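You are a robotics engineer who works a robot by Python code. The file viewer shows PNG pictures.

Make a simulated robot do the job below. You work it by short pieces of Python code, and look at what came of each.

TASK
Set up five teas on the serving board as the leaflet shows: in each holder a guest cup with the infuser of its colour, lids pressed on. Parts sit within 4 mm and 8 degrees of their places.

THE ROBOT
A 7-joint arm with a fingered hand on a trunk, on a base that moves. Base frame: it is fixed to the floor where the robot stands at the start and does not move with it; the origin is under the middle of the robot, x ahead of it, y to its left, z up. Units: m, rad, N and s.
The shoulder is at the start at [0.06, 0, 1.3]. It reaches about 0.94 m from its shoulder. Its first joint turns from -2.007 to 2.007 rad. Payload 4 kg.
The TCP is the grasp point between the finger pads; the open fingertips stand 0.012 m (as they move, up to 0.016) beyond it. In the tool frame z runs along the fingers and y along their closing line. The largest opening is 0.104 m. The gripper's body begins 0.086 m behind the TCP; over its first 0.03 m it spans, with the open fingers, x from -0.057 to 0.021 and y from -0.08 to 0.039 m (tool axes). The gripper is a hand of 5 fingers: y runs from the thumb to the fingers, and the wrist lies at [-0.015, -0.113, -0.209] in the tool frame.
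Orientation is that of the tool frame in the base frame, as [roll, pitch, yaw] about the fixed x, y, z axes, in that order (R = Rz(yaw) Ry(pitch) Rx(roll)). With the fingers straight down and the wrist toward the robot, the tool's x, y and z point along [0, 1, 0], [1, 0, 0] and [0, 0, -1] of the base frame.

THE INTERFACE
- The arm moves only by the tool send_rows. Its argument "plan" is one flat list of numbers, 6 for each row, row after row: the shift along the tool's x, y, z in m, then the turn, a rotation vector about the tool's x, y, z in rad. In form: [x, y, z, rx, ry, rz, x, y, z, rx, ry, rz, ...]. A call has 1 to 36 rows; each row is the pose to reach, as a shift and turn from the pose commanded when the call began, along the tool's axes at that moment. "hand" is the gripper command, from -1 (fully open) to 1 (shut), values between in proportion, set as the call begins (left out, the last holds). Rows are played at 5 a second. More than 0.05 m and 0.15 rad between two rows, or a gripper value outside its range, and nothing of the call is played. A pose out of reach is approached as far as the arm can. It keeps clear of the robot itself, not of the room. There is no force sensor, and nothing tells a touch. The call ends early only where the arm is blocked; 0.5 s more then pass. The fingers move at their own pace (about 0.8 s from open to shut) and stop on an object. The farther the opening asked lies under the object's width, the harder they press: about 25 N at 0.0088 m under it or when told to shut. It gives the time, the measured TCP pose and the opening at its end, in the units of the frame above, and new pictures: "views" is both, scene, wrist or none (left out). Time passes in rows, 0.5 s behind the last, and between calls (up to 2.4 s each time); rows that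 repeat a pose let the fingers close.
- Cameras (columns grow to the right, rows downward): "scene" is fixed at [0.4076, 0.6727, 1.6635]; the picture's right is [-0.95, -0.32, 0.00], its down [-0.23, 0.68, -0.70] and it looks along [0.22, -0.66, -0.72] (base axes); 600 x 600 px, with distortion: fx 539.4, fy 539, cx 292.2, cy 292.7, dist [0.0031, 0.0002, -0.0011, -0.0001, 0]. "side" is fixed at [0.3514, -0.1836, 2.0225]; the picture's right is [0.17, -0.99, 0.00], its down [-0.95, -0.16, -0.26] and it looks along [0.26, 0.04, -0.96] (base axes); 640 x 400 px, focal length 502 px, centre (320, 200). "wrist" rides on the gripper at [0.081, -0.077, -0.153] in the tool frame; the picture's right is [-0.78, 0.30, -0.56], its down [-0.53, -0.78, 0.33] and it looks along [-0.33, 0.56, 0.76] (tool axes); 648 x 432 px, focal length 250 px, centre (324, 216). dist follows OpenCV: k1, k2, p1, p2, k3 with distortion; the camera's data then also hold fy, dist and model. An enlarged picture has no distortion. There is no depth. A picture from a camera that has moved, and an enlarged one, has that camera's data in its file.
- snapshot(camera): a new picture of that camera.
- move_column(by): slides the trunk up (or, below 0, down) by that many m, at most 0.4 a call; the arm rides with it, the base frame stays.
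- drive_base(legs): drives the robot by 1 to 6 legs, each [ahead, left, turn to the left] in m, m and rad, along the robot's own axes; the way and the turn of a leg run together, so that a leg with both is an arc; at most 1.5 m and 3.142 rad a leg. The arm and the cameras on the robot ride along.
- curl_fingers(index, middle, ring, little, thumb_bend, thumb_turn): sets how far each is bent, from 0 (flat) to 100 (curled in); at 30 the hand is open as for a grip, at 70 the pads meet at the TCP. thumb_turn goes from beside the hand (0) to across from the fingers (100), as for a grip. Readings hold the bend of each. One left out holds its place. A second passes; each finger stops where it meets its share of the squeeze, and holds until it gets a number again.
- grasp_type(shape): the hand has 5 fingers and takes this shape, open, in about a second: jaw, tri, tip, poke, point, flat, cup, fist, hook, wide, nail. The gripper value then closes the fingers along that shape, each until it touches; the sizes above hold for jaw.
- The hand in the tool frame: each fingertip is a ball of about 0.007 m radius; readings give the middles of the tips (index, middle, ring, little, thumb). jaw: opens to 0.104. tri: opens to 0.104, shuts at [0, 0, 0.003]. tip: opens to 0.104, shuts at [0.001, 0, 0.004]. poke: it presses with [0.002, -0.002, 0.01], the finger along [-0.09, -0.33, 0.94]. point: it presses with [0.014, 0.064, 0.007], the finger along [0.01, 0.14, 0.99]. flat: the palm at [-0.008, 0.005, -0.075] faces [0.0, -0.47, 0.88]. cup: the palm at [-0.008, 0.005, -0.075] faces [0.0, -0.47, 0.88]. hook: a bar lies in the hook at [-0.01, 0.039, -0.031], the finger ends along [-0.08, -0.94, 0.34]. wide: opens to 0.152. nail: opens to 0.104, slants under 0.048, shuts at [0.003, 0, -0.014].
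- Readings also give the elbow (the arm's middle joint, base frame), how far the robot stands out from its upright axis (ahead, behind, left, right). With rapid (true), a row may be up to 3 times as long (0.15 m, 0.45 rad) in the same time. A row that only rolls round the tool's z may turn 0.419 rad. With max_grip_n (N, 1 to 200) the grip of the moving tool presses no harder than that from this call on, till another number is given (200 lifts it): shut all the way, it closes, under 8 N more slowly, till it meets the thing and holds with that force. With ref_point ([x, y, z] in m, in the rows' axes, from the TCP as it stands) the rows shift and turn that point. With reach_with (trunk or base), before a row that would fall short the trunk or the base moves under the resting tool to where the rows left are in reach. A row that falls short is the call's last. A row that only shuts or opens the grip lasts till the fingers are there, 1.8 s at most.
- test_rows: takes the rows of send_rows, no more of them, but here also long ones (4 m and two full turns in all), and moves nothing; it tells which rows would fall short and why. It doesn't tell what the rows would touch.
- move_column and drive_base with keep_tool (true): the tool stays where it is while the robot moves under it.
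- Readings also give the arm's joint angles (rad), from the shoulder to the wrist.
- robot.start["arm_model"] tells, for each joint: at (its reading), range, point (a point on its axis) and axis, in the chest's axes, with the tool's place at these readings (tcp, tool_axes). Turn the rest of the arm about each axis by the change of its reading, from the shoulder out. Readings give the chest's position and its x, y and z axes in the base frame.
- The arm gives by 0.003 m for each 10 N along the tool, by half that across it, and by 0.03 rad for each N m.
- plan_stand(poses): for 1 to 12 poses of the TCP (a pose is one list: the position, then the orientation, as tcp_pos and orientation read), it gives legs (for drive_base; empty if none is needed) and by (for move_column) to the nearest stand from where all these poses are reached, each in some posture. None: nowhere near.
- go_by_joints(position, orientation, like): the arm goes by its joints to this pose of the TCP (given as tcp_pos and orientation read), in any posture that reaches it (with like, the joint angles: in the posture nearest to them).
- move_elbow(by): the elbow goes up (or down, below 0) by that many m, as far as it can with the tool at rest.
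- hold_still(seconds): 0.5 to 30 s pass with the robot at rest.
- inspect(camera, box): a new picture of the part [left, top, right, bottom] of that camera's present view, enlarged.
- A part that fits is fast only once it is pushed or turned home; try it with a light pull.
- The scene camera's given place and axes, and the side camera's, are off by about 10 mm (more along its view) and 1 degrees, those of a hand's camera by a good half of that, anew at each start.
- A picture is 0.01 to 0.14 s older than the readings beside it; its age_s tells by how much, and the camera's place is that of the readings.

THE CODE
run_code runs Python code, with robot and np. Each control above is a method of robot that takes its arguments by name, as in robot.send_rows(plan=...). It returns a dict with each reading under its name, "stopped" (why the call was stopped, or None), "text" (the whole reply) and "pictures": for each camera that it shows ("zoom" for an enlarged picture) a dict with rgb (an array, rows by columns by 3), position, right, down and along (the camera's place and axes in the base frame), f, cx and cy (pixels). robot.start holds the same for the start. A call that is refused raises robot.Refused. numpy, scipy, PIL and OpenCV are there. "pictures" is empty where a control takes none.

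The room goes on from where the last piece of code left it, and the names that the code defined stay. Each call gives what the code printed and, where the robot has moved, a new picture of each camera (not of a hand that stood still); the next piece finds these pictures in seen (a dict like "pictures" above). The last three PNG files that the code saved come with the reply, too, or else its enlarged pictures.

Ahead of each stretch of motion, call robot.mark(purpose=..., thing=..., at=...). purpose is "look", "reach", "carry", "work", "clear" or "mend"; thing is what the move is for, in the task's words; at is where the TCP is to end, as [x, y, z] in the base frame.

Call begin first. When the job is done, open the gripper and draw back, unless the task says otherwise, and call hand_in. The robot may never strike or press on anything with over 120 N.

Request:
begin()

```text
The code runs in /workdir/runs/start0.
time_s: 0.0
tcp_pos: [0.2695, -0.36, 1.1321]
orientation: [-3.141, 0.0, 1.573]
opening: 0.1036
shape: jaw
bend: [30.0, 30.0, 30.0, 30.0, 30.0, 97.0]
fingertips: [[0.0059, 0.0584, 0.0031], [-0.0103, 0.0591, 0.0039], [-0.0284, 0.0587, -0.0006], [-0.0429, 0.0564, -0.0198], [0.0002, -0.0588, 0.0016]]
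joint angles: [1.843, 0.567, 0.641, 1.967, 0.546, 0.592, -1.754]
elbow: [0.0102, -0.1813, 1.5933]
trunk travel left (down, up): [-0.88, 0.11]
robot x, y, heading: [0.0022, -0.0005, -0.004]
stands out: [0.345, 0.276, 0.276, 0.427]
chest position: [-0.0009, -0.0009, 1.3002]
chest axes: [[1.0, 0.0, -0.0001], [0.0, 1.0, 0.0007], [0.0001, -0.0007, 1.0]]
at 0 s; pictures: scene, wrist, side
```

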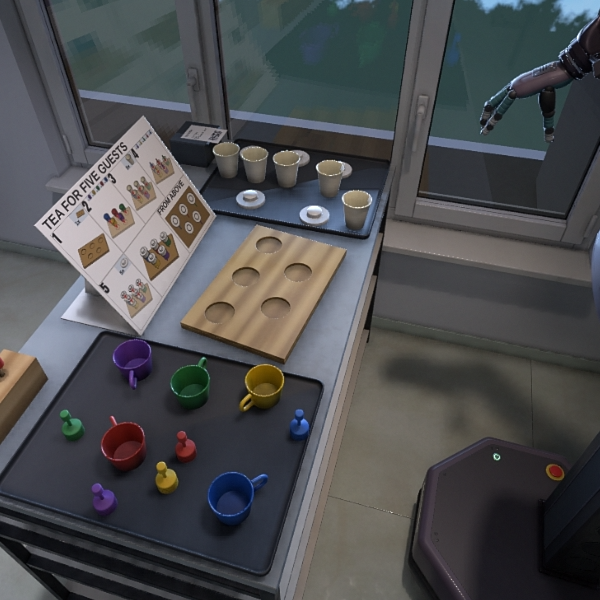

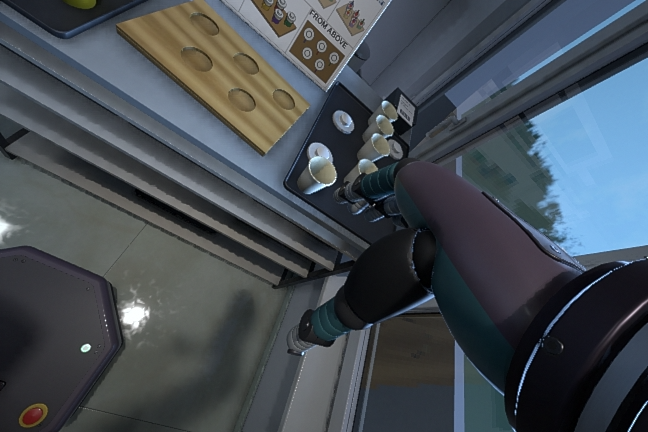

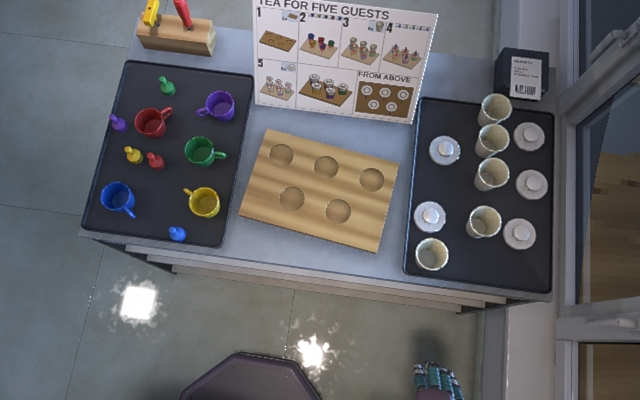

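```python
import json
print({k:(v if k!='pictures' else None) for k,v in robot.start.items()})
for k,p in robot.start['pictures'].items():
    print(k,{a:b for a,b in p.items() if a!='rgb'})
r=robot.inspect(camera='side',box=[245,0,445,130])
r=robot.inspect(camera='scene',box=[25,110,225,340])
```

```text
{'stopped': None, 'text': 'time_s: 0.0\ntcp_pos: [0.2695, -0.36, 1.1321]\norientation: [-3.141, 0.0, 1.573]\nopening: 0.1036\nshape: jaw\nbend: [30.0, 30.0, 30.0, 30.0, 30.0, 97.0]\nfingertips: [[0.0059, 0.0584, 0.0031], [-0.0103, 0.0591, 0.0039], [-0.0284, 0.0587, -0.0006], [-0.0429, 0.0564, -0.0198], [0.0002, -0.0588, 0.0016]]\njoint angles: [1.843, 0.567, 0.641, 1.967, 0.546, 0.592, -1.754]\nelbow: [0.0102, -0.1813, 1.5933]\ntrunk travel left (down, up): [-0.88, 0.11]\nrobot x, y, heading: [0.0022, -0.0005, -0.004]\nstands out: [0.345, 0.276, 0.276, 0.427]\nchest position: [-0.0009, -0.0009, 1.3002]\nchest axes: [[1.0, 0.0, -0.0001], [0.0, 1.0, 0.0007], [0.0001, -0.0007, 1.0]]', 'time_s': 0.0, 'tcp_pos': [0.2695, -0.36, 1.1321], 'orientation': [-3.141, 0.0, 1.573], 'opening': 0.1036, 'shape': 'jaw', 'bend': [30.0, 30.0, 30.0, 30.0, 30.0, 97.0], 'fingertips': [[0.0059, 0.0584, 0.0031], [-0.0103, 0.0591, 0.0039], [-0.0284, 0.0587, -0.0006], [-0.0429, 0.0564, -0.0198], [0.0002, -0.0588, 0.0016]], 'joint angles': [1.843, 0.567, 0.641, 1.967, 0.546, 0.592, -1.754], 'elbow': [0.0102, -0.1813, 1.5933], 'trunk travel left (down, up)': [-0.88, 0.11], 'robot x, y, heading': [0.0022, -0.0005, -0.004], 'stands out': [0.345, 0.276, 0.276, 0.427], 'chest position': [-0.0009, -0.0009, 1.3002], 'chest axes': [[1.0, 0.0, -0.0001], [0.0, 1.0, 0.0007], [0.0001, -0.0007, 1.0]], 'pictures': None, 'arm_model': {'at': [1.84377, 0.56793, 0.63984, 1.96786, 0.54699, 0.59202, -1.7544], 'range':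 [[-1.95477, 1.95477], [-0.31416, 2.70526], [-2.56563, 2.56563], [0.03491, 2.6529], [-2.86234, 2.86234], [-2.00713, 2.00713], [-3.00197, 3.00197]], 'point': [[0.0598, 0.0009, -0.0999], [0.0598, 0.0009, 0.0001], [0.0446, -0.0534, 0.0887], [0.009, -0.1801, 0.2953], [0.0559, -0.2417, 0.2143], [0.1554, -0.3724, 0.0421], [0.1976, -0.3724, -0.0138]], 'axis': [[0.0001, -0.0007, -1.0], [0.963, -0.2697, 0.0003], [-0.1452, -0.5174, 0.8434], [0.9081, 0.2686, 0.3211], [0.4183, -0.5492, -0.7235], [0.785, -0.1822, 0.5921], [0.6021, -0.0007, -0.7984]], 'slides': [False, False, False, False, False, False, False], 'tcp': [0.269, -0.3575, -0.1671], 'tool_axes': [[0.0001, 1.0, -0.0008], [1.0, -0.0001, 0.0004], [0.0004, -0.0008, -1.0]]}}
scene {'position': array([0.4076, 0.6727, 1.6635]), 'right': array([-0.9489, -0.3155,  0.    ]), 'down': array([-0.2261,  0.6801, -0.6974]), 'along': array([ 0.2201, -0.6618, -0.7167]), 'f': 539.4, 'cx': 292.2, 'cy': 292.7, 'fy': 539.0, 'dist': array([ 0.0031,  0.0002, -0.0011, -0.0001,  0.    ]), 'model': 'radial', 'age_s': 0.044}
wrist {'position': array([ 0.1928, -0.2784,  1.284 ]), 'right': array([ 0.2961, -0.7768,  0.5557]), 'down': array([-0.7774, -0.534 , -0.3323]), 'along': array([ 0.5549, -0.3337, -0.7621]), 'f': 249.8, 'cx': 324.0, 'cy': 216.0, 'age_s': 0.036}
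side {'position': array([ 0.3514, -0.1836,  2.0225]), 'right': array([ 0.1684, -0.9857,  0.    ]), 'down': array([-0.9509, -0.1624, -0.2634]), 'along': array([ 0.2596,  0.0443, -0.9647]), 'f': 501.8, 'cx': 320.0, 'cy': 200.0, 'age_s': 0.046}
at 0 s; pictures: 002_zoom.png, 003_zoom.png
```

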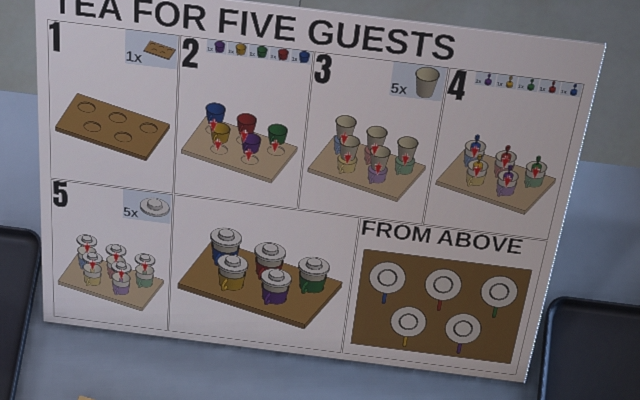

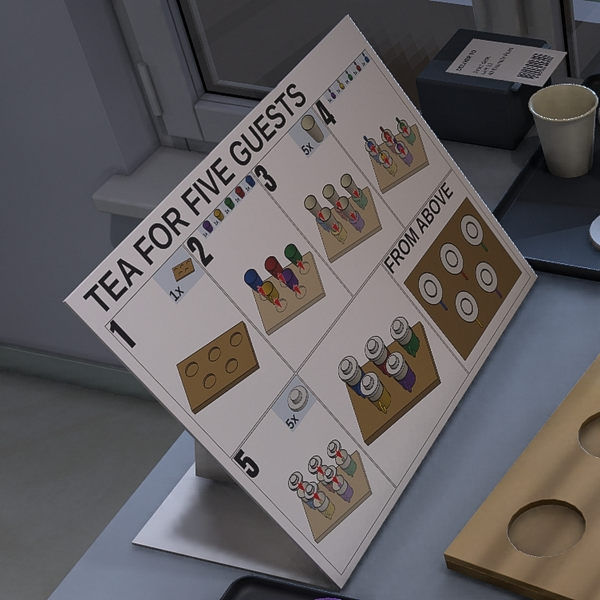

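```python
r=robot.inspect(camera='side',box=[348,62,424,122])
r=robot.inspect(camera='side',box=[290,58,366,112])
r=robot.inspect(camera='side',box=[295,10,385,70])
```

```text
at 0 s; pictures: 004_zoom.png, 005_zoom.png, 006_zoom.png
```

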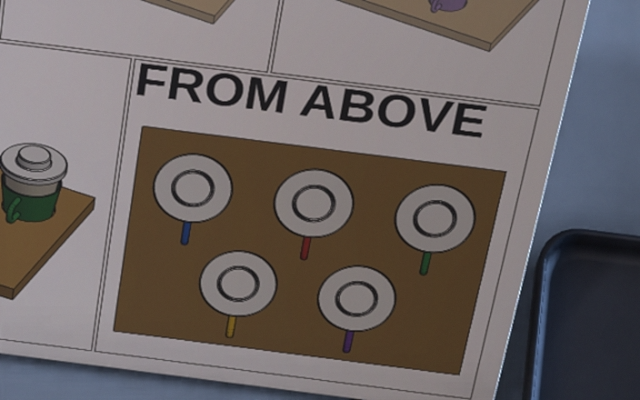

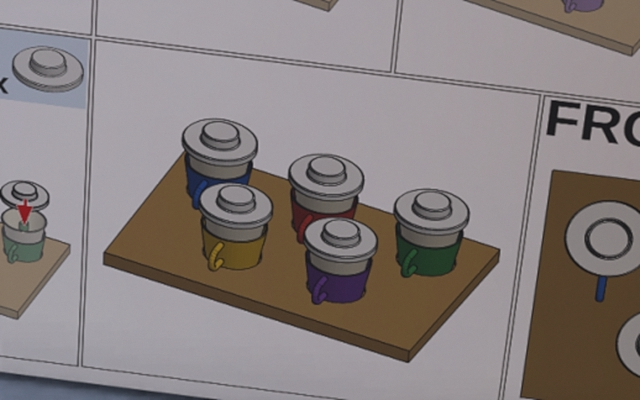

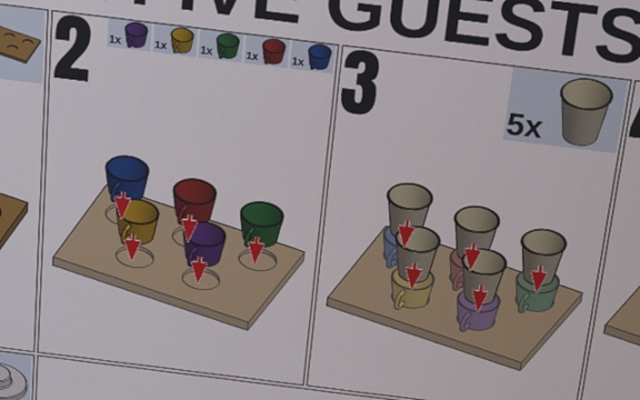

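```python
r=robot.inspect(camera='side',box=[370,15,440,75])
r=robot.inspect(camera='side',box=[250,52,310,108])
r=robot.inspect(camera='scene',box=[135,215,200,285])
```

```text
at 0 s; pictures: 007_zoom.png, 008_zoom.png, 009_zoom.png
```

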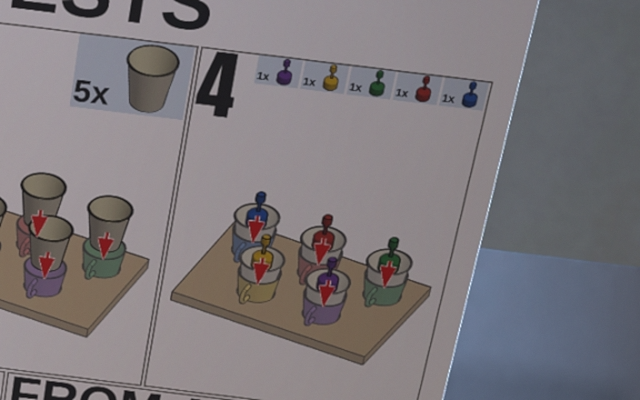

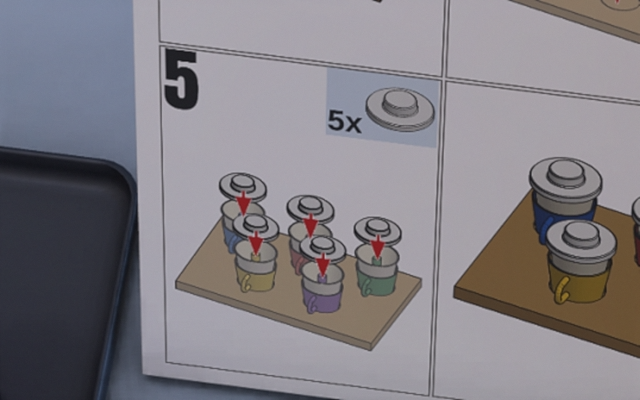

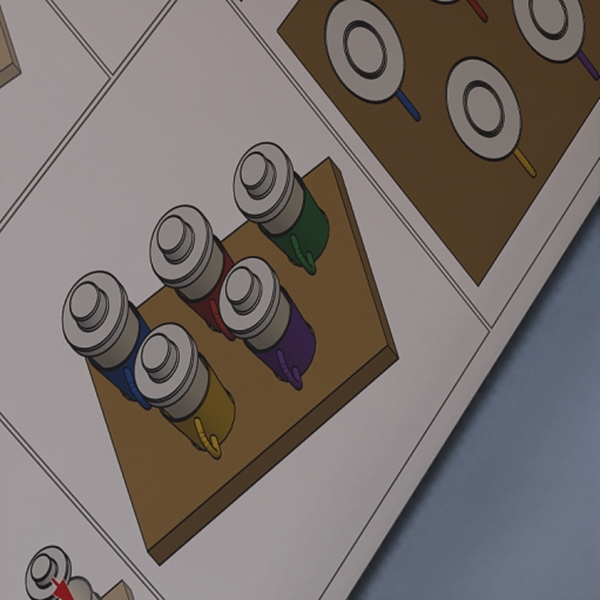

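```python
r=robot.inspect(camera='side',box=[70,50,270,260])
r=robot.inspect(camera='side',box=[390,80,570,300])
r=robot.inspect(camera='side',box=[230,115,410,260])
```

```text
at 0 s; pictures: 010_zoom.png, 011_zoom.png, 012_zoom.png
```

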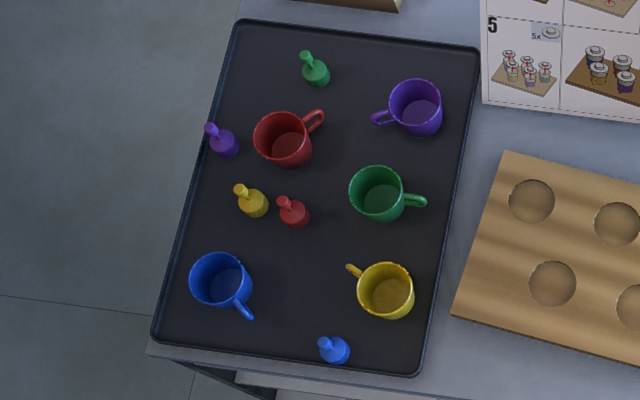

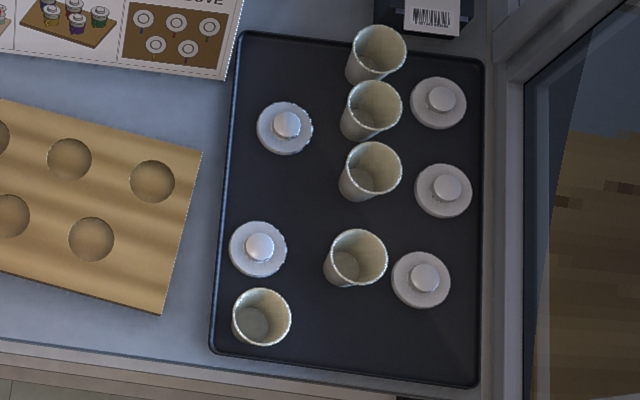

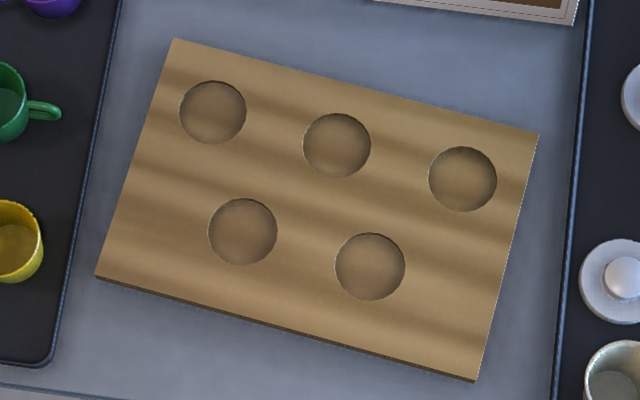

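```python
r=robot.inspect(camera='scene',box=[40,320,330,560])
r=robot.inspect(camera='scene',box=[195,110,395,250])
r=robot.inspect(camera='scene',box=[170,210,360,370])
```

```text
at 0 s; pictures: 013_zoom.png, 014_zoom.png, 015_zoom.png
```

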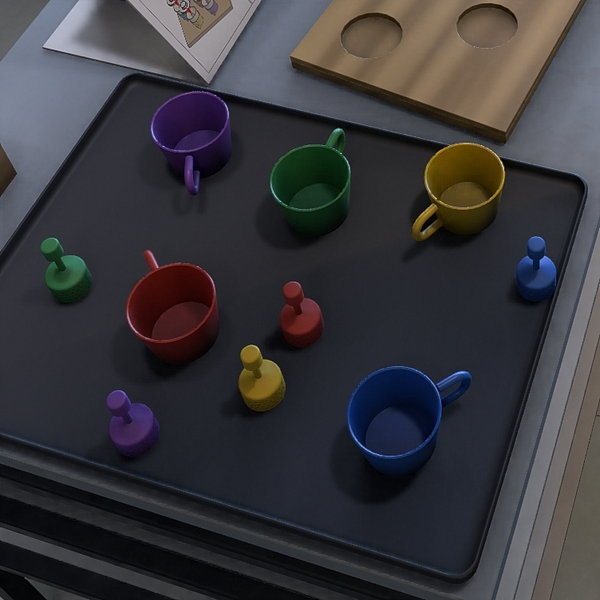

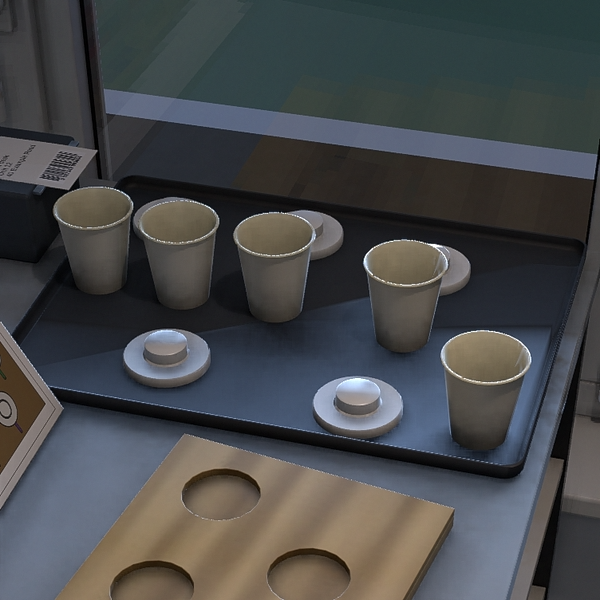

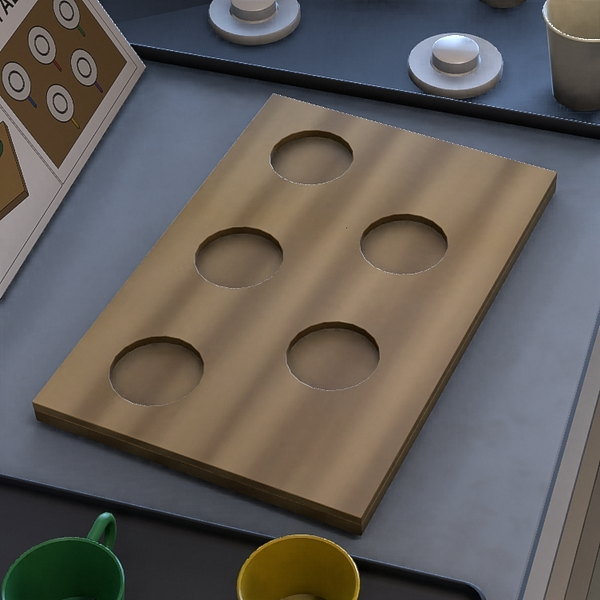

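```python
import cv2, pickle
from PIL import Image, ImageDraw
from scipy.spatial.transform import Rotation as Rot
from scipy.optimize import least_squares
def Z(cam,box):
    r=robot.inspect(camera=cam,box=list(box))
    return r['pictures']['zoom']
z=Z('side',[230,115,410,260])
print({a:b for a,b in z.items() if a!='rgb'}, z['rgb'].shape)
z=Z('scene',[170,210,360,370])
print({a:b for a,b in z.items() if a!='rgb'}, z['rgb'].shape)
z=Z('wrist',[100,0,420,220])
print({a:b for a,b in z.items() if a!='rgb'}, z['rgb'].shape)
import os; print(os.listdir('.'))
```

```text
{'position': array([ 0.3514, -0.1836,  2.0225]), 'right': array([ 0.1684, -0.9857,  0.    ]), 'down': array([-0.9509, -0.1624, -0.2634]), 'along': array([ 0.2596,  0.0443, -0.9647]), 'f': 1384.4, 'cx': 320.0, 'cy': 234.5, 'age_s': 0.046} (400, 640, 3)
{'position': array([0.4076, 0.6727, 1.6635]), 'right': array([-0.9489, -0.3155,  0.    ]), 'down': array([-0.2261,  0.6801, -0.6974]), 'along': array([ 0.2201, -0.6618, -0.7167]), 'f': 1703.1, 'cx': 385.7, 'cy': 308.4, 'age_s': 0.044} (600, 600, 3)
{'position': array([ 0.1928, -0.2784,  1.284 ]), 'right': array([ 0.2961, -0.7768,  0.5557]), 'down': array([-0.7774, -0.534 , -0.3323]), 'along': array([ 0.5549, -0.3337, -0.7621]), 'f': 490.6, 'cx': 449.7, 'cy': 424.1, 'age_s': 0.036} (432, 648, 3)
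['now.json', '.link', '.new', '.mark', '.shown', 'printed.txt', 'pics']
at 0 s; pictures: 016_zoom.png, 017_zoom.png, 018_zoom.png
```

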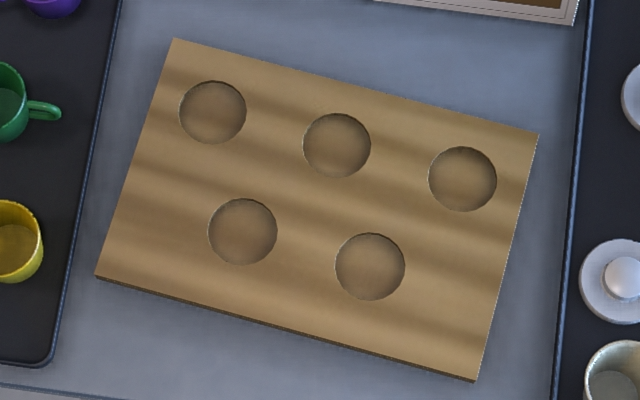

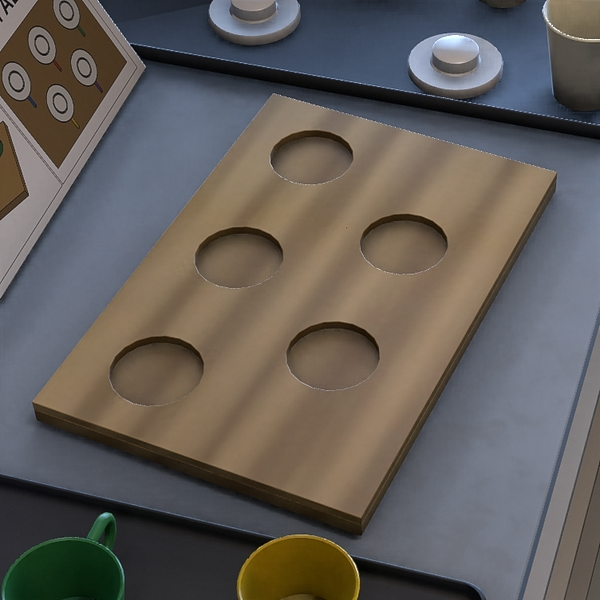

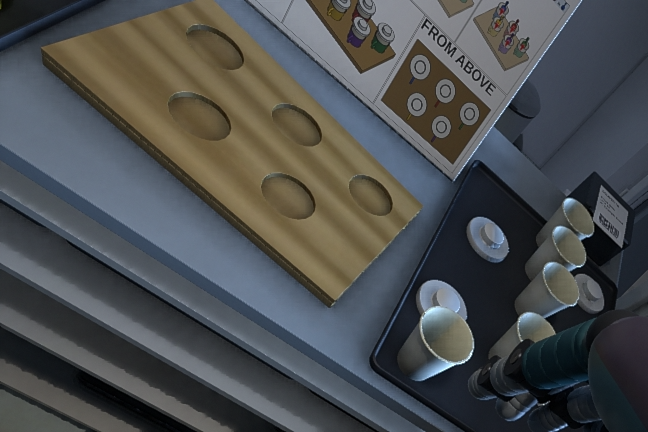

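```python
def camR(p): 
    M=np.array([p['right'],p['down'],p['along']],float)
    U,S,Vt=np.linalg.svd(M); return U@Vt
def ray(p,u,v):
    d=np.array([(u-p['cx'])/p['f'],(v-p['cy'])/p.get('fy',p['f']),1.0])
    d=camR(p).T@d
    return np.array(p['position'],float),d/np.linalg.norm(d)
def proj(p,X):
    X=np.atleast_2d(X)
    q=(X-p['position'])@camR(p).T
    return np.c_[q[:,0]/q[:,2]*p['f']+p['cx'],q[:,1]/q[:,2]*p.get('fy',p['f'])+p['cy']]
def tri(rays):
    A=np.zeros((3,3));b=np.zeros(3)
    for o,d in rays:
        M=np.eye(3)-np.outer(d,d);A+=M;b+=M@o
    X=np.linalg.solve(A,b)
    return X,[np.linalg.norm(np.cross(X-o,d)) for o,d in rays]
def onz(p,u,v,z):
    o,d=ray(p,u,v); return o+d*(z-o[2])/d[2]
zs=Z('side',[230,115,410,260]); zc=Z('scene',[170,210,360,370]); zw=Z('wrist',[100,0,420,220])
pts={'BL':((174,38),(33,404),None),'BR':((539,135),(274,94),(421,208)),'FR':((476,380),(556,172),(333,301)),'FL':((95,274),(362,518),(42,48)),
'h_blue':((212.5,112),(156.5,371),(215,47)),'h_red':((337,145.5),(239,257.5),(297,124.5)),'h_green':((462.5,179),(312,157),(370,195)),'h_yel':((243,231),(333,356),(199,116)),'h_pur':((370.5,266.5),(404,244),(288,196))}
np.set_printoptions(precision=4,suppress=True,linewidth=150)
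for k,(a,b,c) in pts.items():
    X,e=tri([ray(zs,*a),ray(zc,*b)])
    s=''
    if c:
        X2,e2=tri([ray(zs,*a),ray(zc,*b),ray(zw,*c)]); s=f'{X2} {np.array(e2)}'
    print(k,X,np.array(e),s)
```

```text
BL [0.8545 0.0425 0.8083] [0.009 0.009] 
BR [ 0.8177 -0.311   0.8095] [0.0108 0.0108] [ 0.818  -0.3118  0.8157] [0.0132 0.0098 0.0077]
FR [ 0.5801 -0.2853  0.8153] [0.0112 0.0112] [ 0.5808 -0.2855  0.8173] [0.0122 0.0103 0.0028]
FL [0.6159 0.0659 0.8133] [0.0091 0.0091] [0.6173 0.0659 0.8202] [0.0121 0.0073 0.0066]
h_blue [ 0.787  -0.0081  0.8111] [0.0095 0.0095] [ 0.7876 -0.0086  0.8196] [0.013  0.0081 0.0086]
h_red [ 0.7748 -0.1279  0.8106] [0.0101 0.0101] [ 0.7753 -0.128   0.8193] [0.0134 0.0088 0.0086]
h_green [ 0.7623 -0.2471  0.8113] [0.0105 0.0105] [ 0.7628 -0.2471  0.8186] [0.0131 0.0093 0.0076]
h_yel [ 0.6785 -0.0577  0.8123] [0.0097 0.0097] [ 0.6793 -0.0572  0.8193] [0.0123 0.0081 0.0061]
h_pur [ 0.666  -0.1772  0.8124] [0.0104 0.0104] [ 0.6668 -0.1767  0.8186] [0.0127 0.0089 0.0058]
at 0 s; pictures: 019_zoom.png, 020_zoom.png, 021_zoom.png
```

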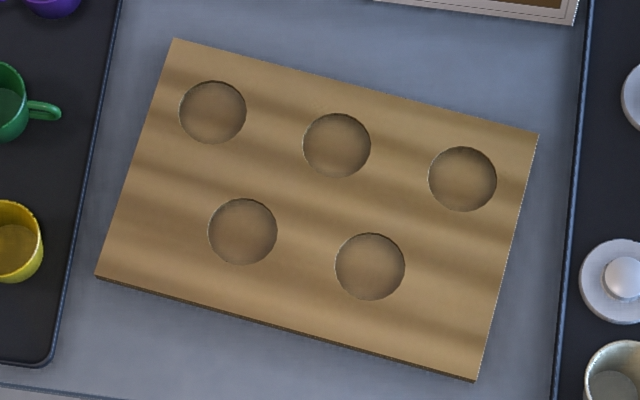

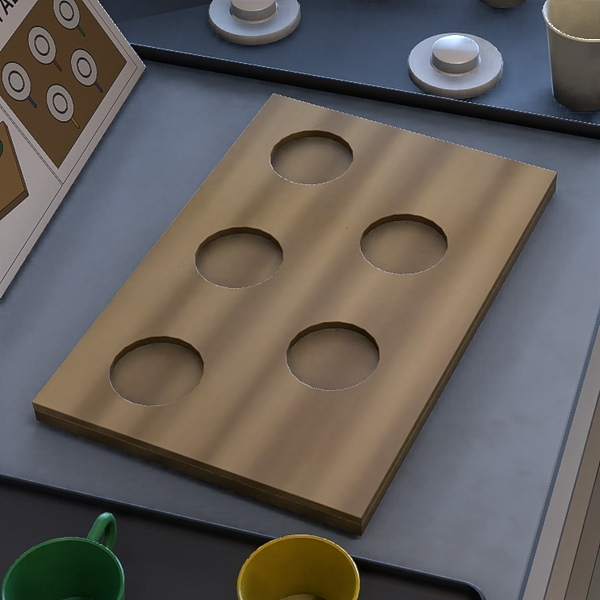

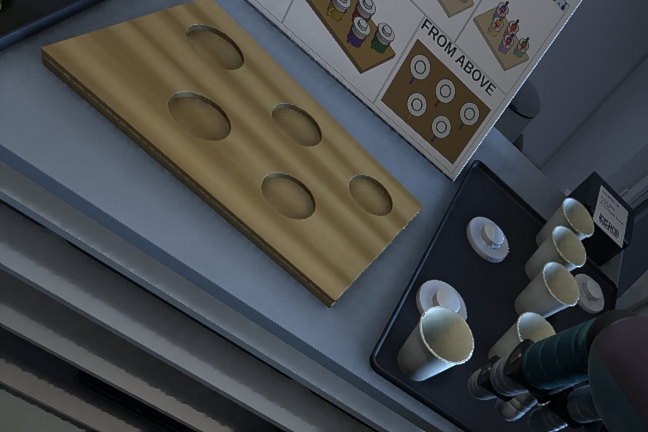

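```python
import time
t0=time.time()
def mosaic(cam,x0,y0,nx,ny):
    tw,th,S={'side':(128,80,5),'scene':(100,100,6),'wrist':(162,108,4)}[cam]
    rows=[];first=None
    for j in range(ny):
        row=[]
        for i in range(nx):
            z=Z(cam,[x0+i*tw,y0+j*th,x0+(i+1)*tw,y0+(j+1)*th])
            if first is None: first=dict(z)
            else:
                W=z['rgb'].shape[1];H=z['rgb'].shape[0]
                e=(z['cx']+i*W-first['cx'],z['cy']+j*H-first['cy'],z['f']-first['f'])
                if max(map(abs,e))>0.3: print('mismatch',i,j,e)
            row.append(z['rgb'])
        rows.append(np.hstack(row))
    first['rgb']=np.vstack(rows); first['cam']=cam
    return first
M_side0=mosaic('side',0,0,5,5)
M_scene0=mosaic('scene',0,0,6,6)
M_wrist0=mosaic('wrist',0,0,4,4)
print(time.time()-t0)
for m in (M_side0,M_scene0,M_wrist0): print({a:b for a,b in m.items() if a!='rgb'},m['rgb'].shape)
def save(img,name): Image.fromarray(np.ascontiguousarray(img)).save(name)
save(M_side0['rgb'][1700:2000,1950:2450],'a.png')
save(M_scene0['rgb'][100:1000,2750:3600],'b.png')
```

```text
mismatch 1 0 (1.0, 1.0, 0.0)
mismatch 2 0 (1.5, 1.699999999999818, 0.0)
mismatch 3 0 (1.5, 1.699999999999818, 0.0)
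mismatch 4 0 (2.0, 1.0, 0.0)
mismatch 5 0 (3.0, 0.0, 0.0)
mismatch 0 1 (1.0, 1.5, 0.0)
mismatch 1 1 (1.0, 1.599999999999909, -2.700000000000273)
mismatch 2 1 (1.599999999999909, 2.0, -2.700000000000273)
mismatch 3 1 (1.599999999999909, 2.0, -2.700000000000273)
mismatch 4 1 (2.099999999999909, 1.599999999999909, -2.700000000000273)
mismatch 5 1 (2.0, 1.5, 0.0)
mismatch 0 2 (-0.40000000000009095, 1.099999999999909, -5.300000000000182)
mismatch 1 2 (0.09999999999990905, 1.599999999999909, -8.0)
mismatch 2 2 (1.599999999999909, 2.0, -5.300000000000182)
mismatch 3 2 (1.7999999999999545, 2.0, -5.300000000000182)
mismatch 4 2 (3.099999999999909, 1.599999999999909, -8.0)
mismatch 5 2 (3.599999999999909, 1.099999999999909, -5.300000000000182)
mismatch 0 3 (-1.1000000000001364, 1.599999999999909, -8.0)
mismatch 1 3 (0.599999999999909, 2.099999999999909, -8.0)
mismatch 2 3 (1.2999999999999545, 2.099999999999909, -8.0)
mismatch 3 3 (1.8999999999998636, 2.099999999999909, -8.0)
mismatch 4 3 (2.8999999999998636, 2.099999999999909, -8.0)
mismatch 5 3 (4.399999999999864, 1.599999999999909, -8.0)
mismatch 0 4 (-0.8000000000001819, 2.099999999999909, -8.0)
mismatch 1 4 (0.599999999999909, 2.099999999999909, -8.0)
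mismatch 2 4 (1.199999999999818, 2.599999999999909, -10.700000000000273)
mismatch 3 4 (2.099999999999909, 2.599999999999909, -10.700000000000273)
mismatch 4 4 (3.3999999999998636, 2.599999999999909, -10.700000000000273)
mismatch 5 4 (5.2999999999999545, 2.599999999999909, -10.700000000000273)
mismatch 0 5 (-1.1000000000001364, 2.099999999999909, -8.0)
mismatch 1 5 (-0.10000000000013642, 3.099999999999909, -10.700000000000273)
mismatch 2 5 (1.199999999999818, 3.099999999999909, -10.700000000000273)
mismatch 3 5 (1.8999999999998636, 1.599999999999909, -8.0)
mismatch 4 5 (2.599999999999909, 1.599999999999909, -8.0)
mismatch 5 5 (4.099999999999909, 1.599999999999909, -8.0)
30.08391761779785
{'position': array([ 0.3514, -0.1836,  2.0225]), 'right': array([ 0.1684, -0.9857,  0.    ]), 'down': array([-0.9509, -0.1624, -0.2634]), 'along': array([ 0.2596,  0.0443, -0.9647]), 'f': 2509.2, 'cx': 1600.0, 'cy': 1000.0, 'age_s': 0.046, 'cam': 'side'} (2000, 3200, 3)
{'position': array([0.4076, 0.6727, 1.6635]), 'right': array([-0.9489, -0.3155,  0.    ]), 'down': array([-0.2261,  0.6801, -0.6974]), 'along': array([ 0.2201, -0.6618, -0.7167]), 'f': 3240.4, 'cx': 1751.4, 'cy': 1753.9, 'age_s': 0.044, 'cam': 'scene'} (3600, 3600, 3)
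{'position': array([ 0.1928, -0.2784,  1.284 ]), 'right': array([ 0.2961, -0.7768,  0.5557]), 'down': array([-0.7774, -0.534 , -0.3323]), 'along': array([ 0.5549, -0.3337, -0.7621]), 'f': 999.3, 'cx': 1296.0, 'cy': 864.0, 'age_s': 0.036, 'cam': 'wrist'} (1728, 2592, 3)
at 0 s; pictures: a.png, b.png
```

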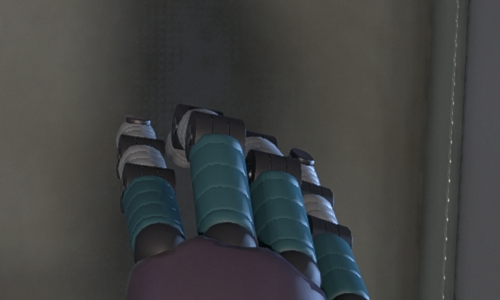

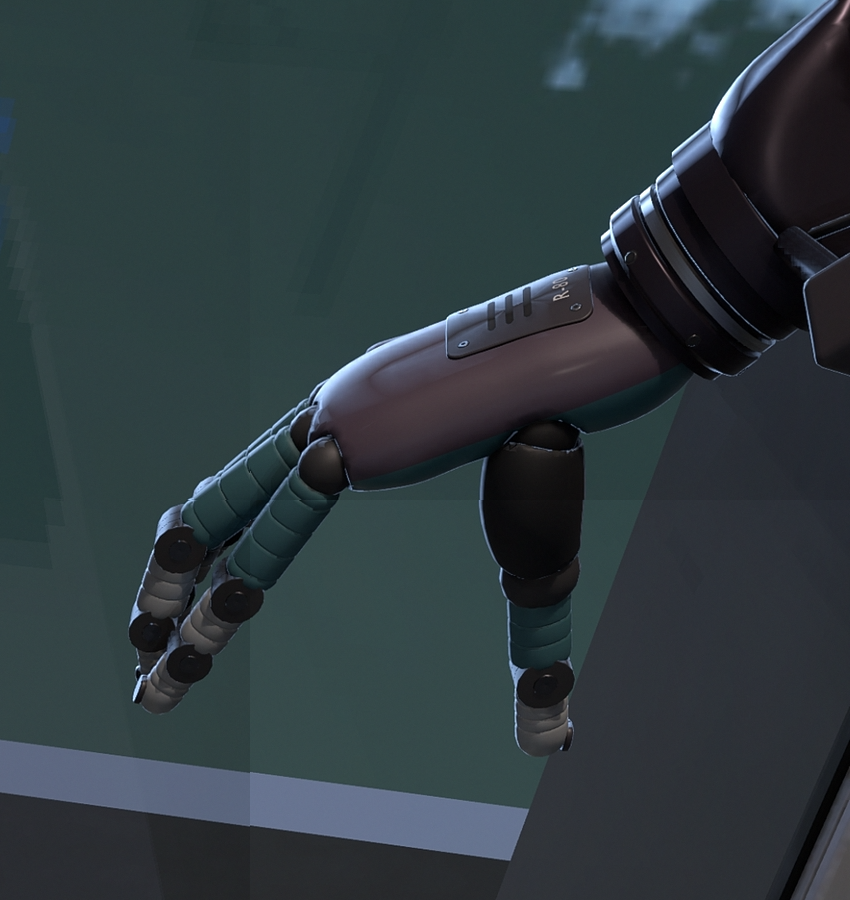

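```python
def mosaic(cam,box=None,S=None):
    tw,th,S0,W,H,f0,cx0,cy0={'side':(128,80,5,640,400,501.84,320,200),'scene':(100,100,6,600,600,539.4,292.2,292.7),'wrist':(162,108,4,648,432,249.83,324,216)}[cam]
    if S is not None: tw,th=W/S,H/S
    else: S=S0
    if box is None: box=[0,0,W,H]
    x0,y0,x1,y1=box
    out=np.zeros((int(round((y1-y0)*S)),int(round((x1-x0)*S)),3),np.uint8)
    P={'f':f0*S,'cx':(cx0-x0)*S,'cy':(cy0-y0)*S,'cam':cam}
    ov=3 if cam=='scene' else 0
    nx=max(1,int(np.ceil((x1-x0-ov)/(tw-ov)-1e-6)));ny=max(1,int(np.ceil((y1-y0-ov)/(th-ov)-1e-6)))
    for j in range(ny):
        for i in range(nx):
            l=min(x0+i*(tw-ov),W-tw);t=min(y0+j*(th-ov),H-th)
            z=Z(cam,[l,t,l+tw,t+th])
            s=P['f']/z['f']
            # continuous coords, pixel centres at +0.5
            A=np.array([[s,0,P['cx']-s*z['cx']+0.5*s-0.5],[0,s,P['cy']-s*z['cy']+0.5*s-0.5]])
            w=cv2.warpAffine(z['rgb'],A,(out.shape[1],out.shape[0]),flags=cv2.INTER_LINEAR,borderMode=cv2.BORDER_REPLICATE)
            m=cv2.warpAffine(np.ones(z['rgb'].shape[:2],np.uint8),A,(out.shape[1],out.shape[0]),flags=cv2.INTER_NEAREST)
            out[m>0]=w[m>0]
    for k in ('position','right','down','along'): P[k]=np.array(z[k])
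    P['rgb']=out
    return P
M_scene0=mosaic('scene')
def crop(P,x0,y0,x1,y1,s=1,gamma=1.0,grid=0):
    im=P['rgb'][int(y0):int(y1),int(x0):int(x1)]
    if gamma!=1: im=(255*(im/255.)**gamma).astype(np.uint8)
    if s!=1: im=cv2.resize(im,None,fx=s,fy=s,interpolation=cv2.INTER_CUBIC if s>1 else cv2.INTER_AREA)
    im=np.ascontiguousarray(im)
    if grid:
        for x in range(int(np.ceil(x0/grid))*grid,int(x1),grid):
            cv2.line(im,(int((x-x0)*s),0),(int((x-x0)*s),8),(255,255,0),1);cv2.putText(im,str(x),(int((x-x0)*s)-15,20),0,0.4,(255,255,0),1)
        for y in range(int(np.ceil(y0/grid))*grid,int(y1),grid):
            cv2.line(im,(0,int((y-y0)*s)),(8,int((y-y0)*s)),(255,255,0),1);cv2.putText(im,str(y),(10,int((y-y0)*s)+4),0,0.4,(255,255,0),1)
    return im
save(crop(M_scene0,600,1950,1950,2850,gamma=0.7),'a.png')
save(crop(M_scene0,1200,780,2350,1480,gamma=0.7),'b.png')
save(crop(M_side0,450,330,1250,1250,gamma=0.7),'c.png')
```

```text
at 0 s; pictures: a.png, b.png, c.png
```

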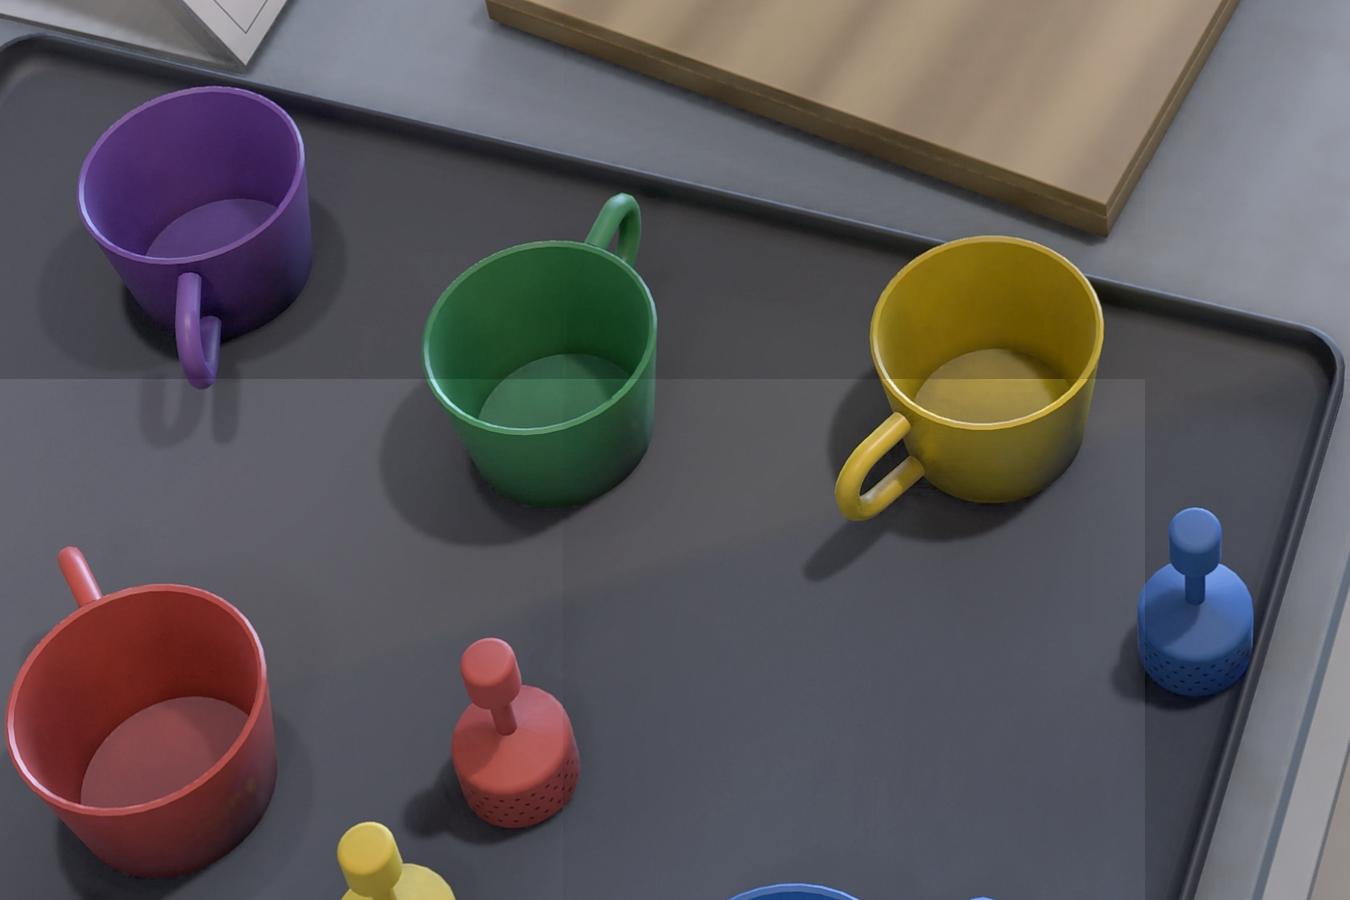

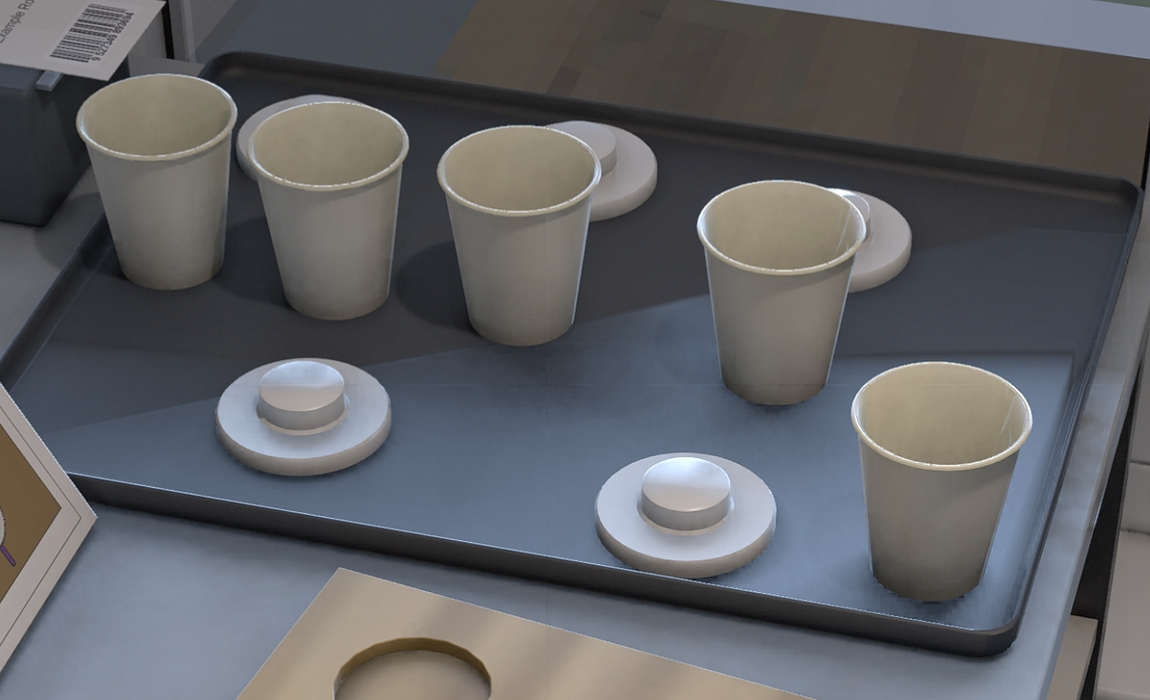

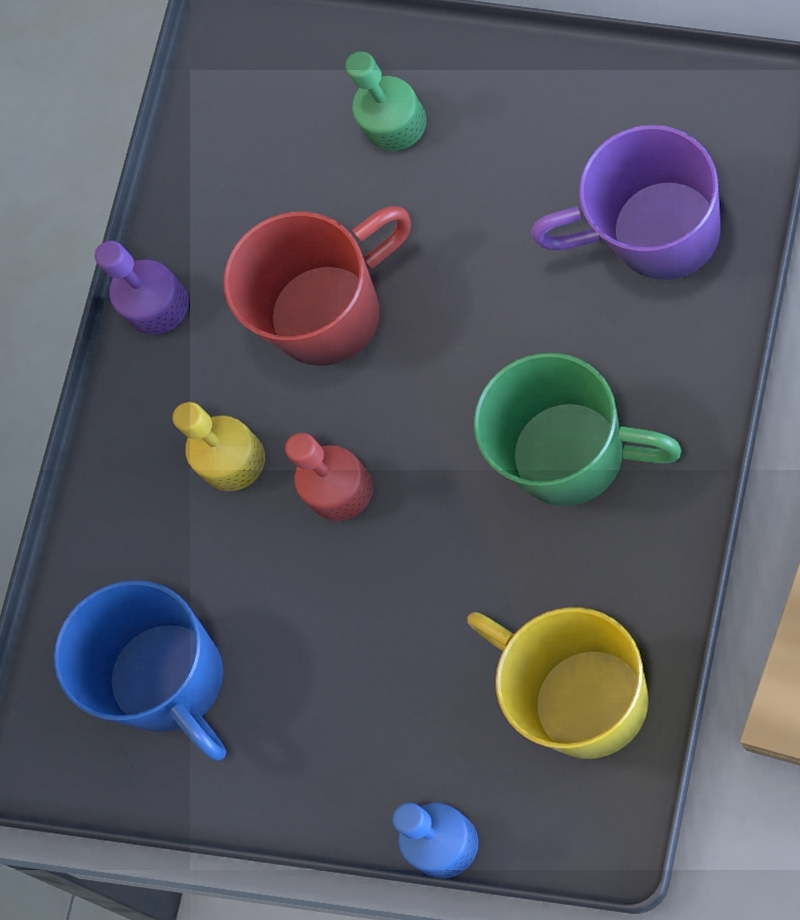

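```python
save(crop(M_scene0,300,2400,1700,3250,gamma=0.7),'a.png')
save(crop(M_scene0,1050,1320,2150,2220,gamma=0.7),'b.png')
save(crop(M_side0,2000,430,2800,1400,gamma=0.8),'c.png')
```

```text
at 0 s; pictures: a.png, b.png, c.png
```

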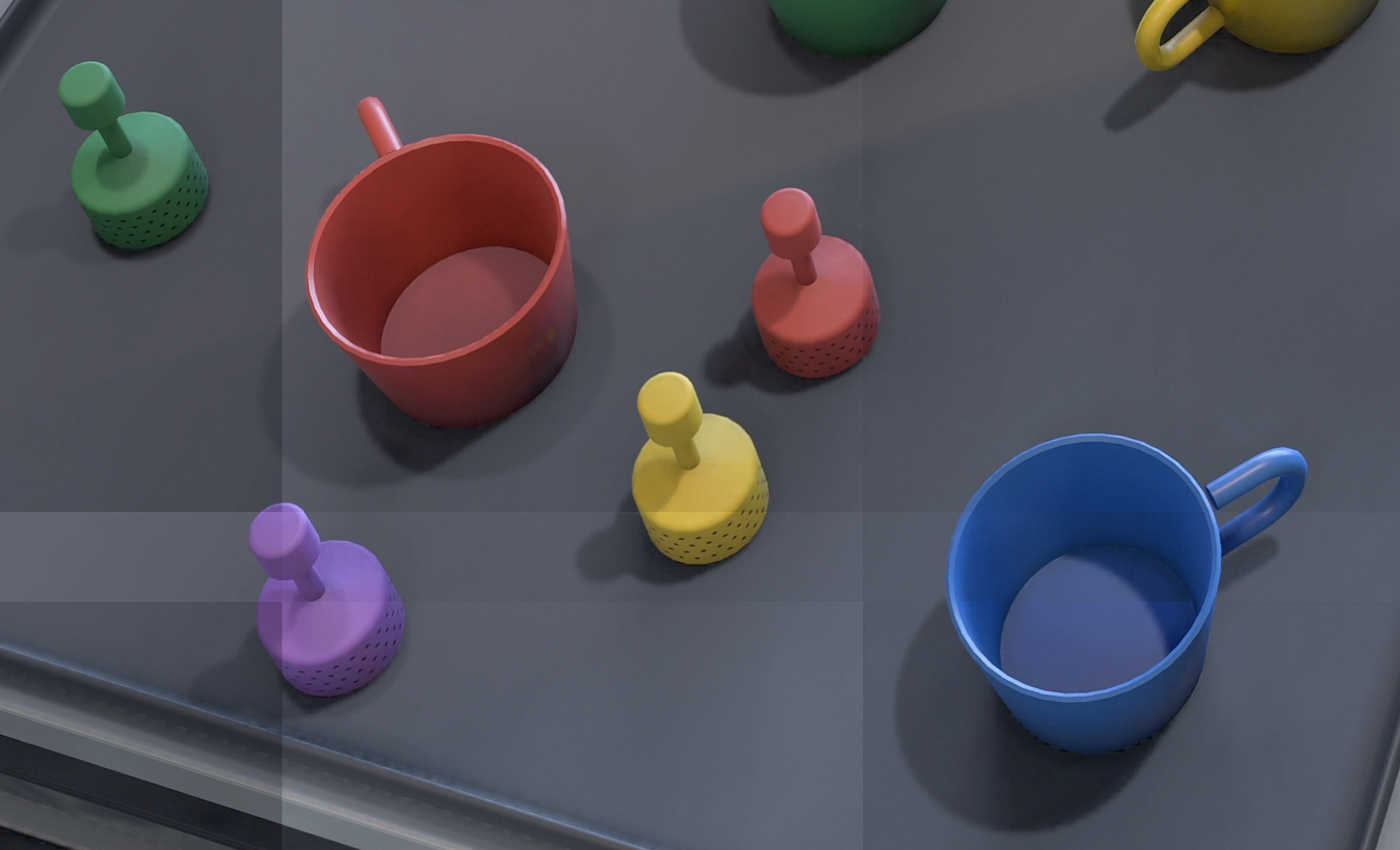

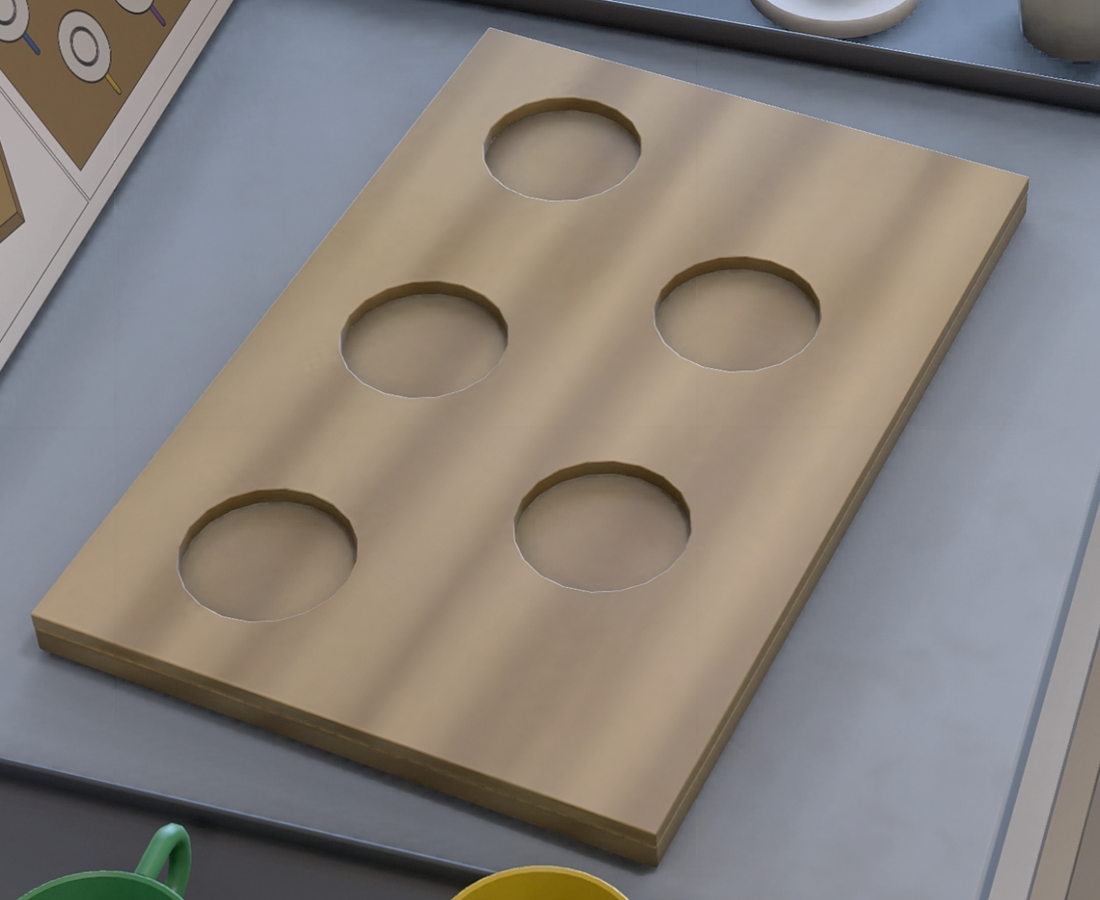

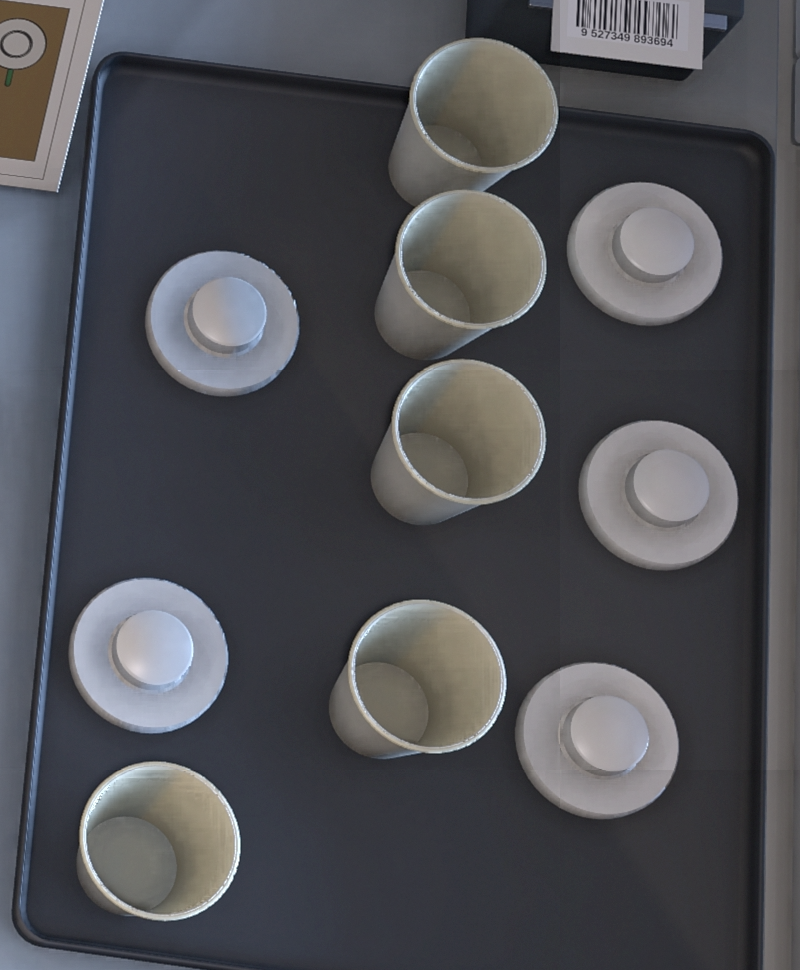

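```python
save(crop(M_side0,1150,450,2150,1300,gamma=0.8),'a.png')
save(crop(M_wrist0,400,0,1700,900,gamma=0.7),'b.png')
save(crop(M_wrist0,1050,600,1850,1500,gamma=0.6),'c.png')
```

```text
at 0 s; pictures: a.png, b.png, c.png
```

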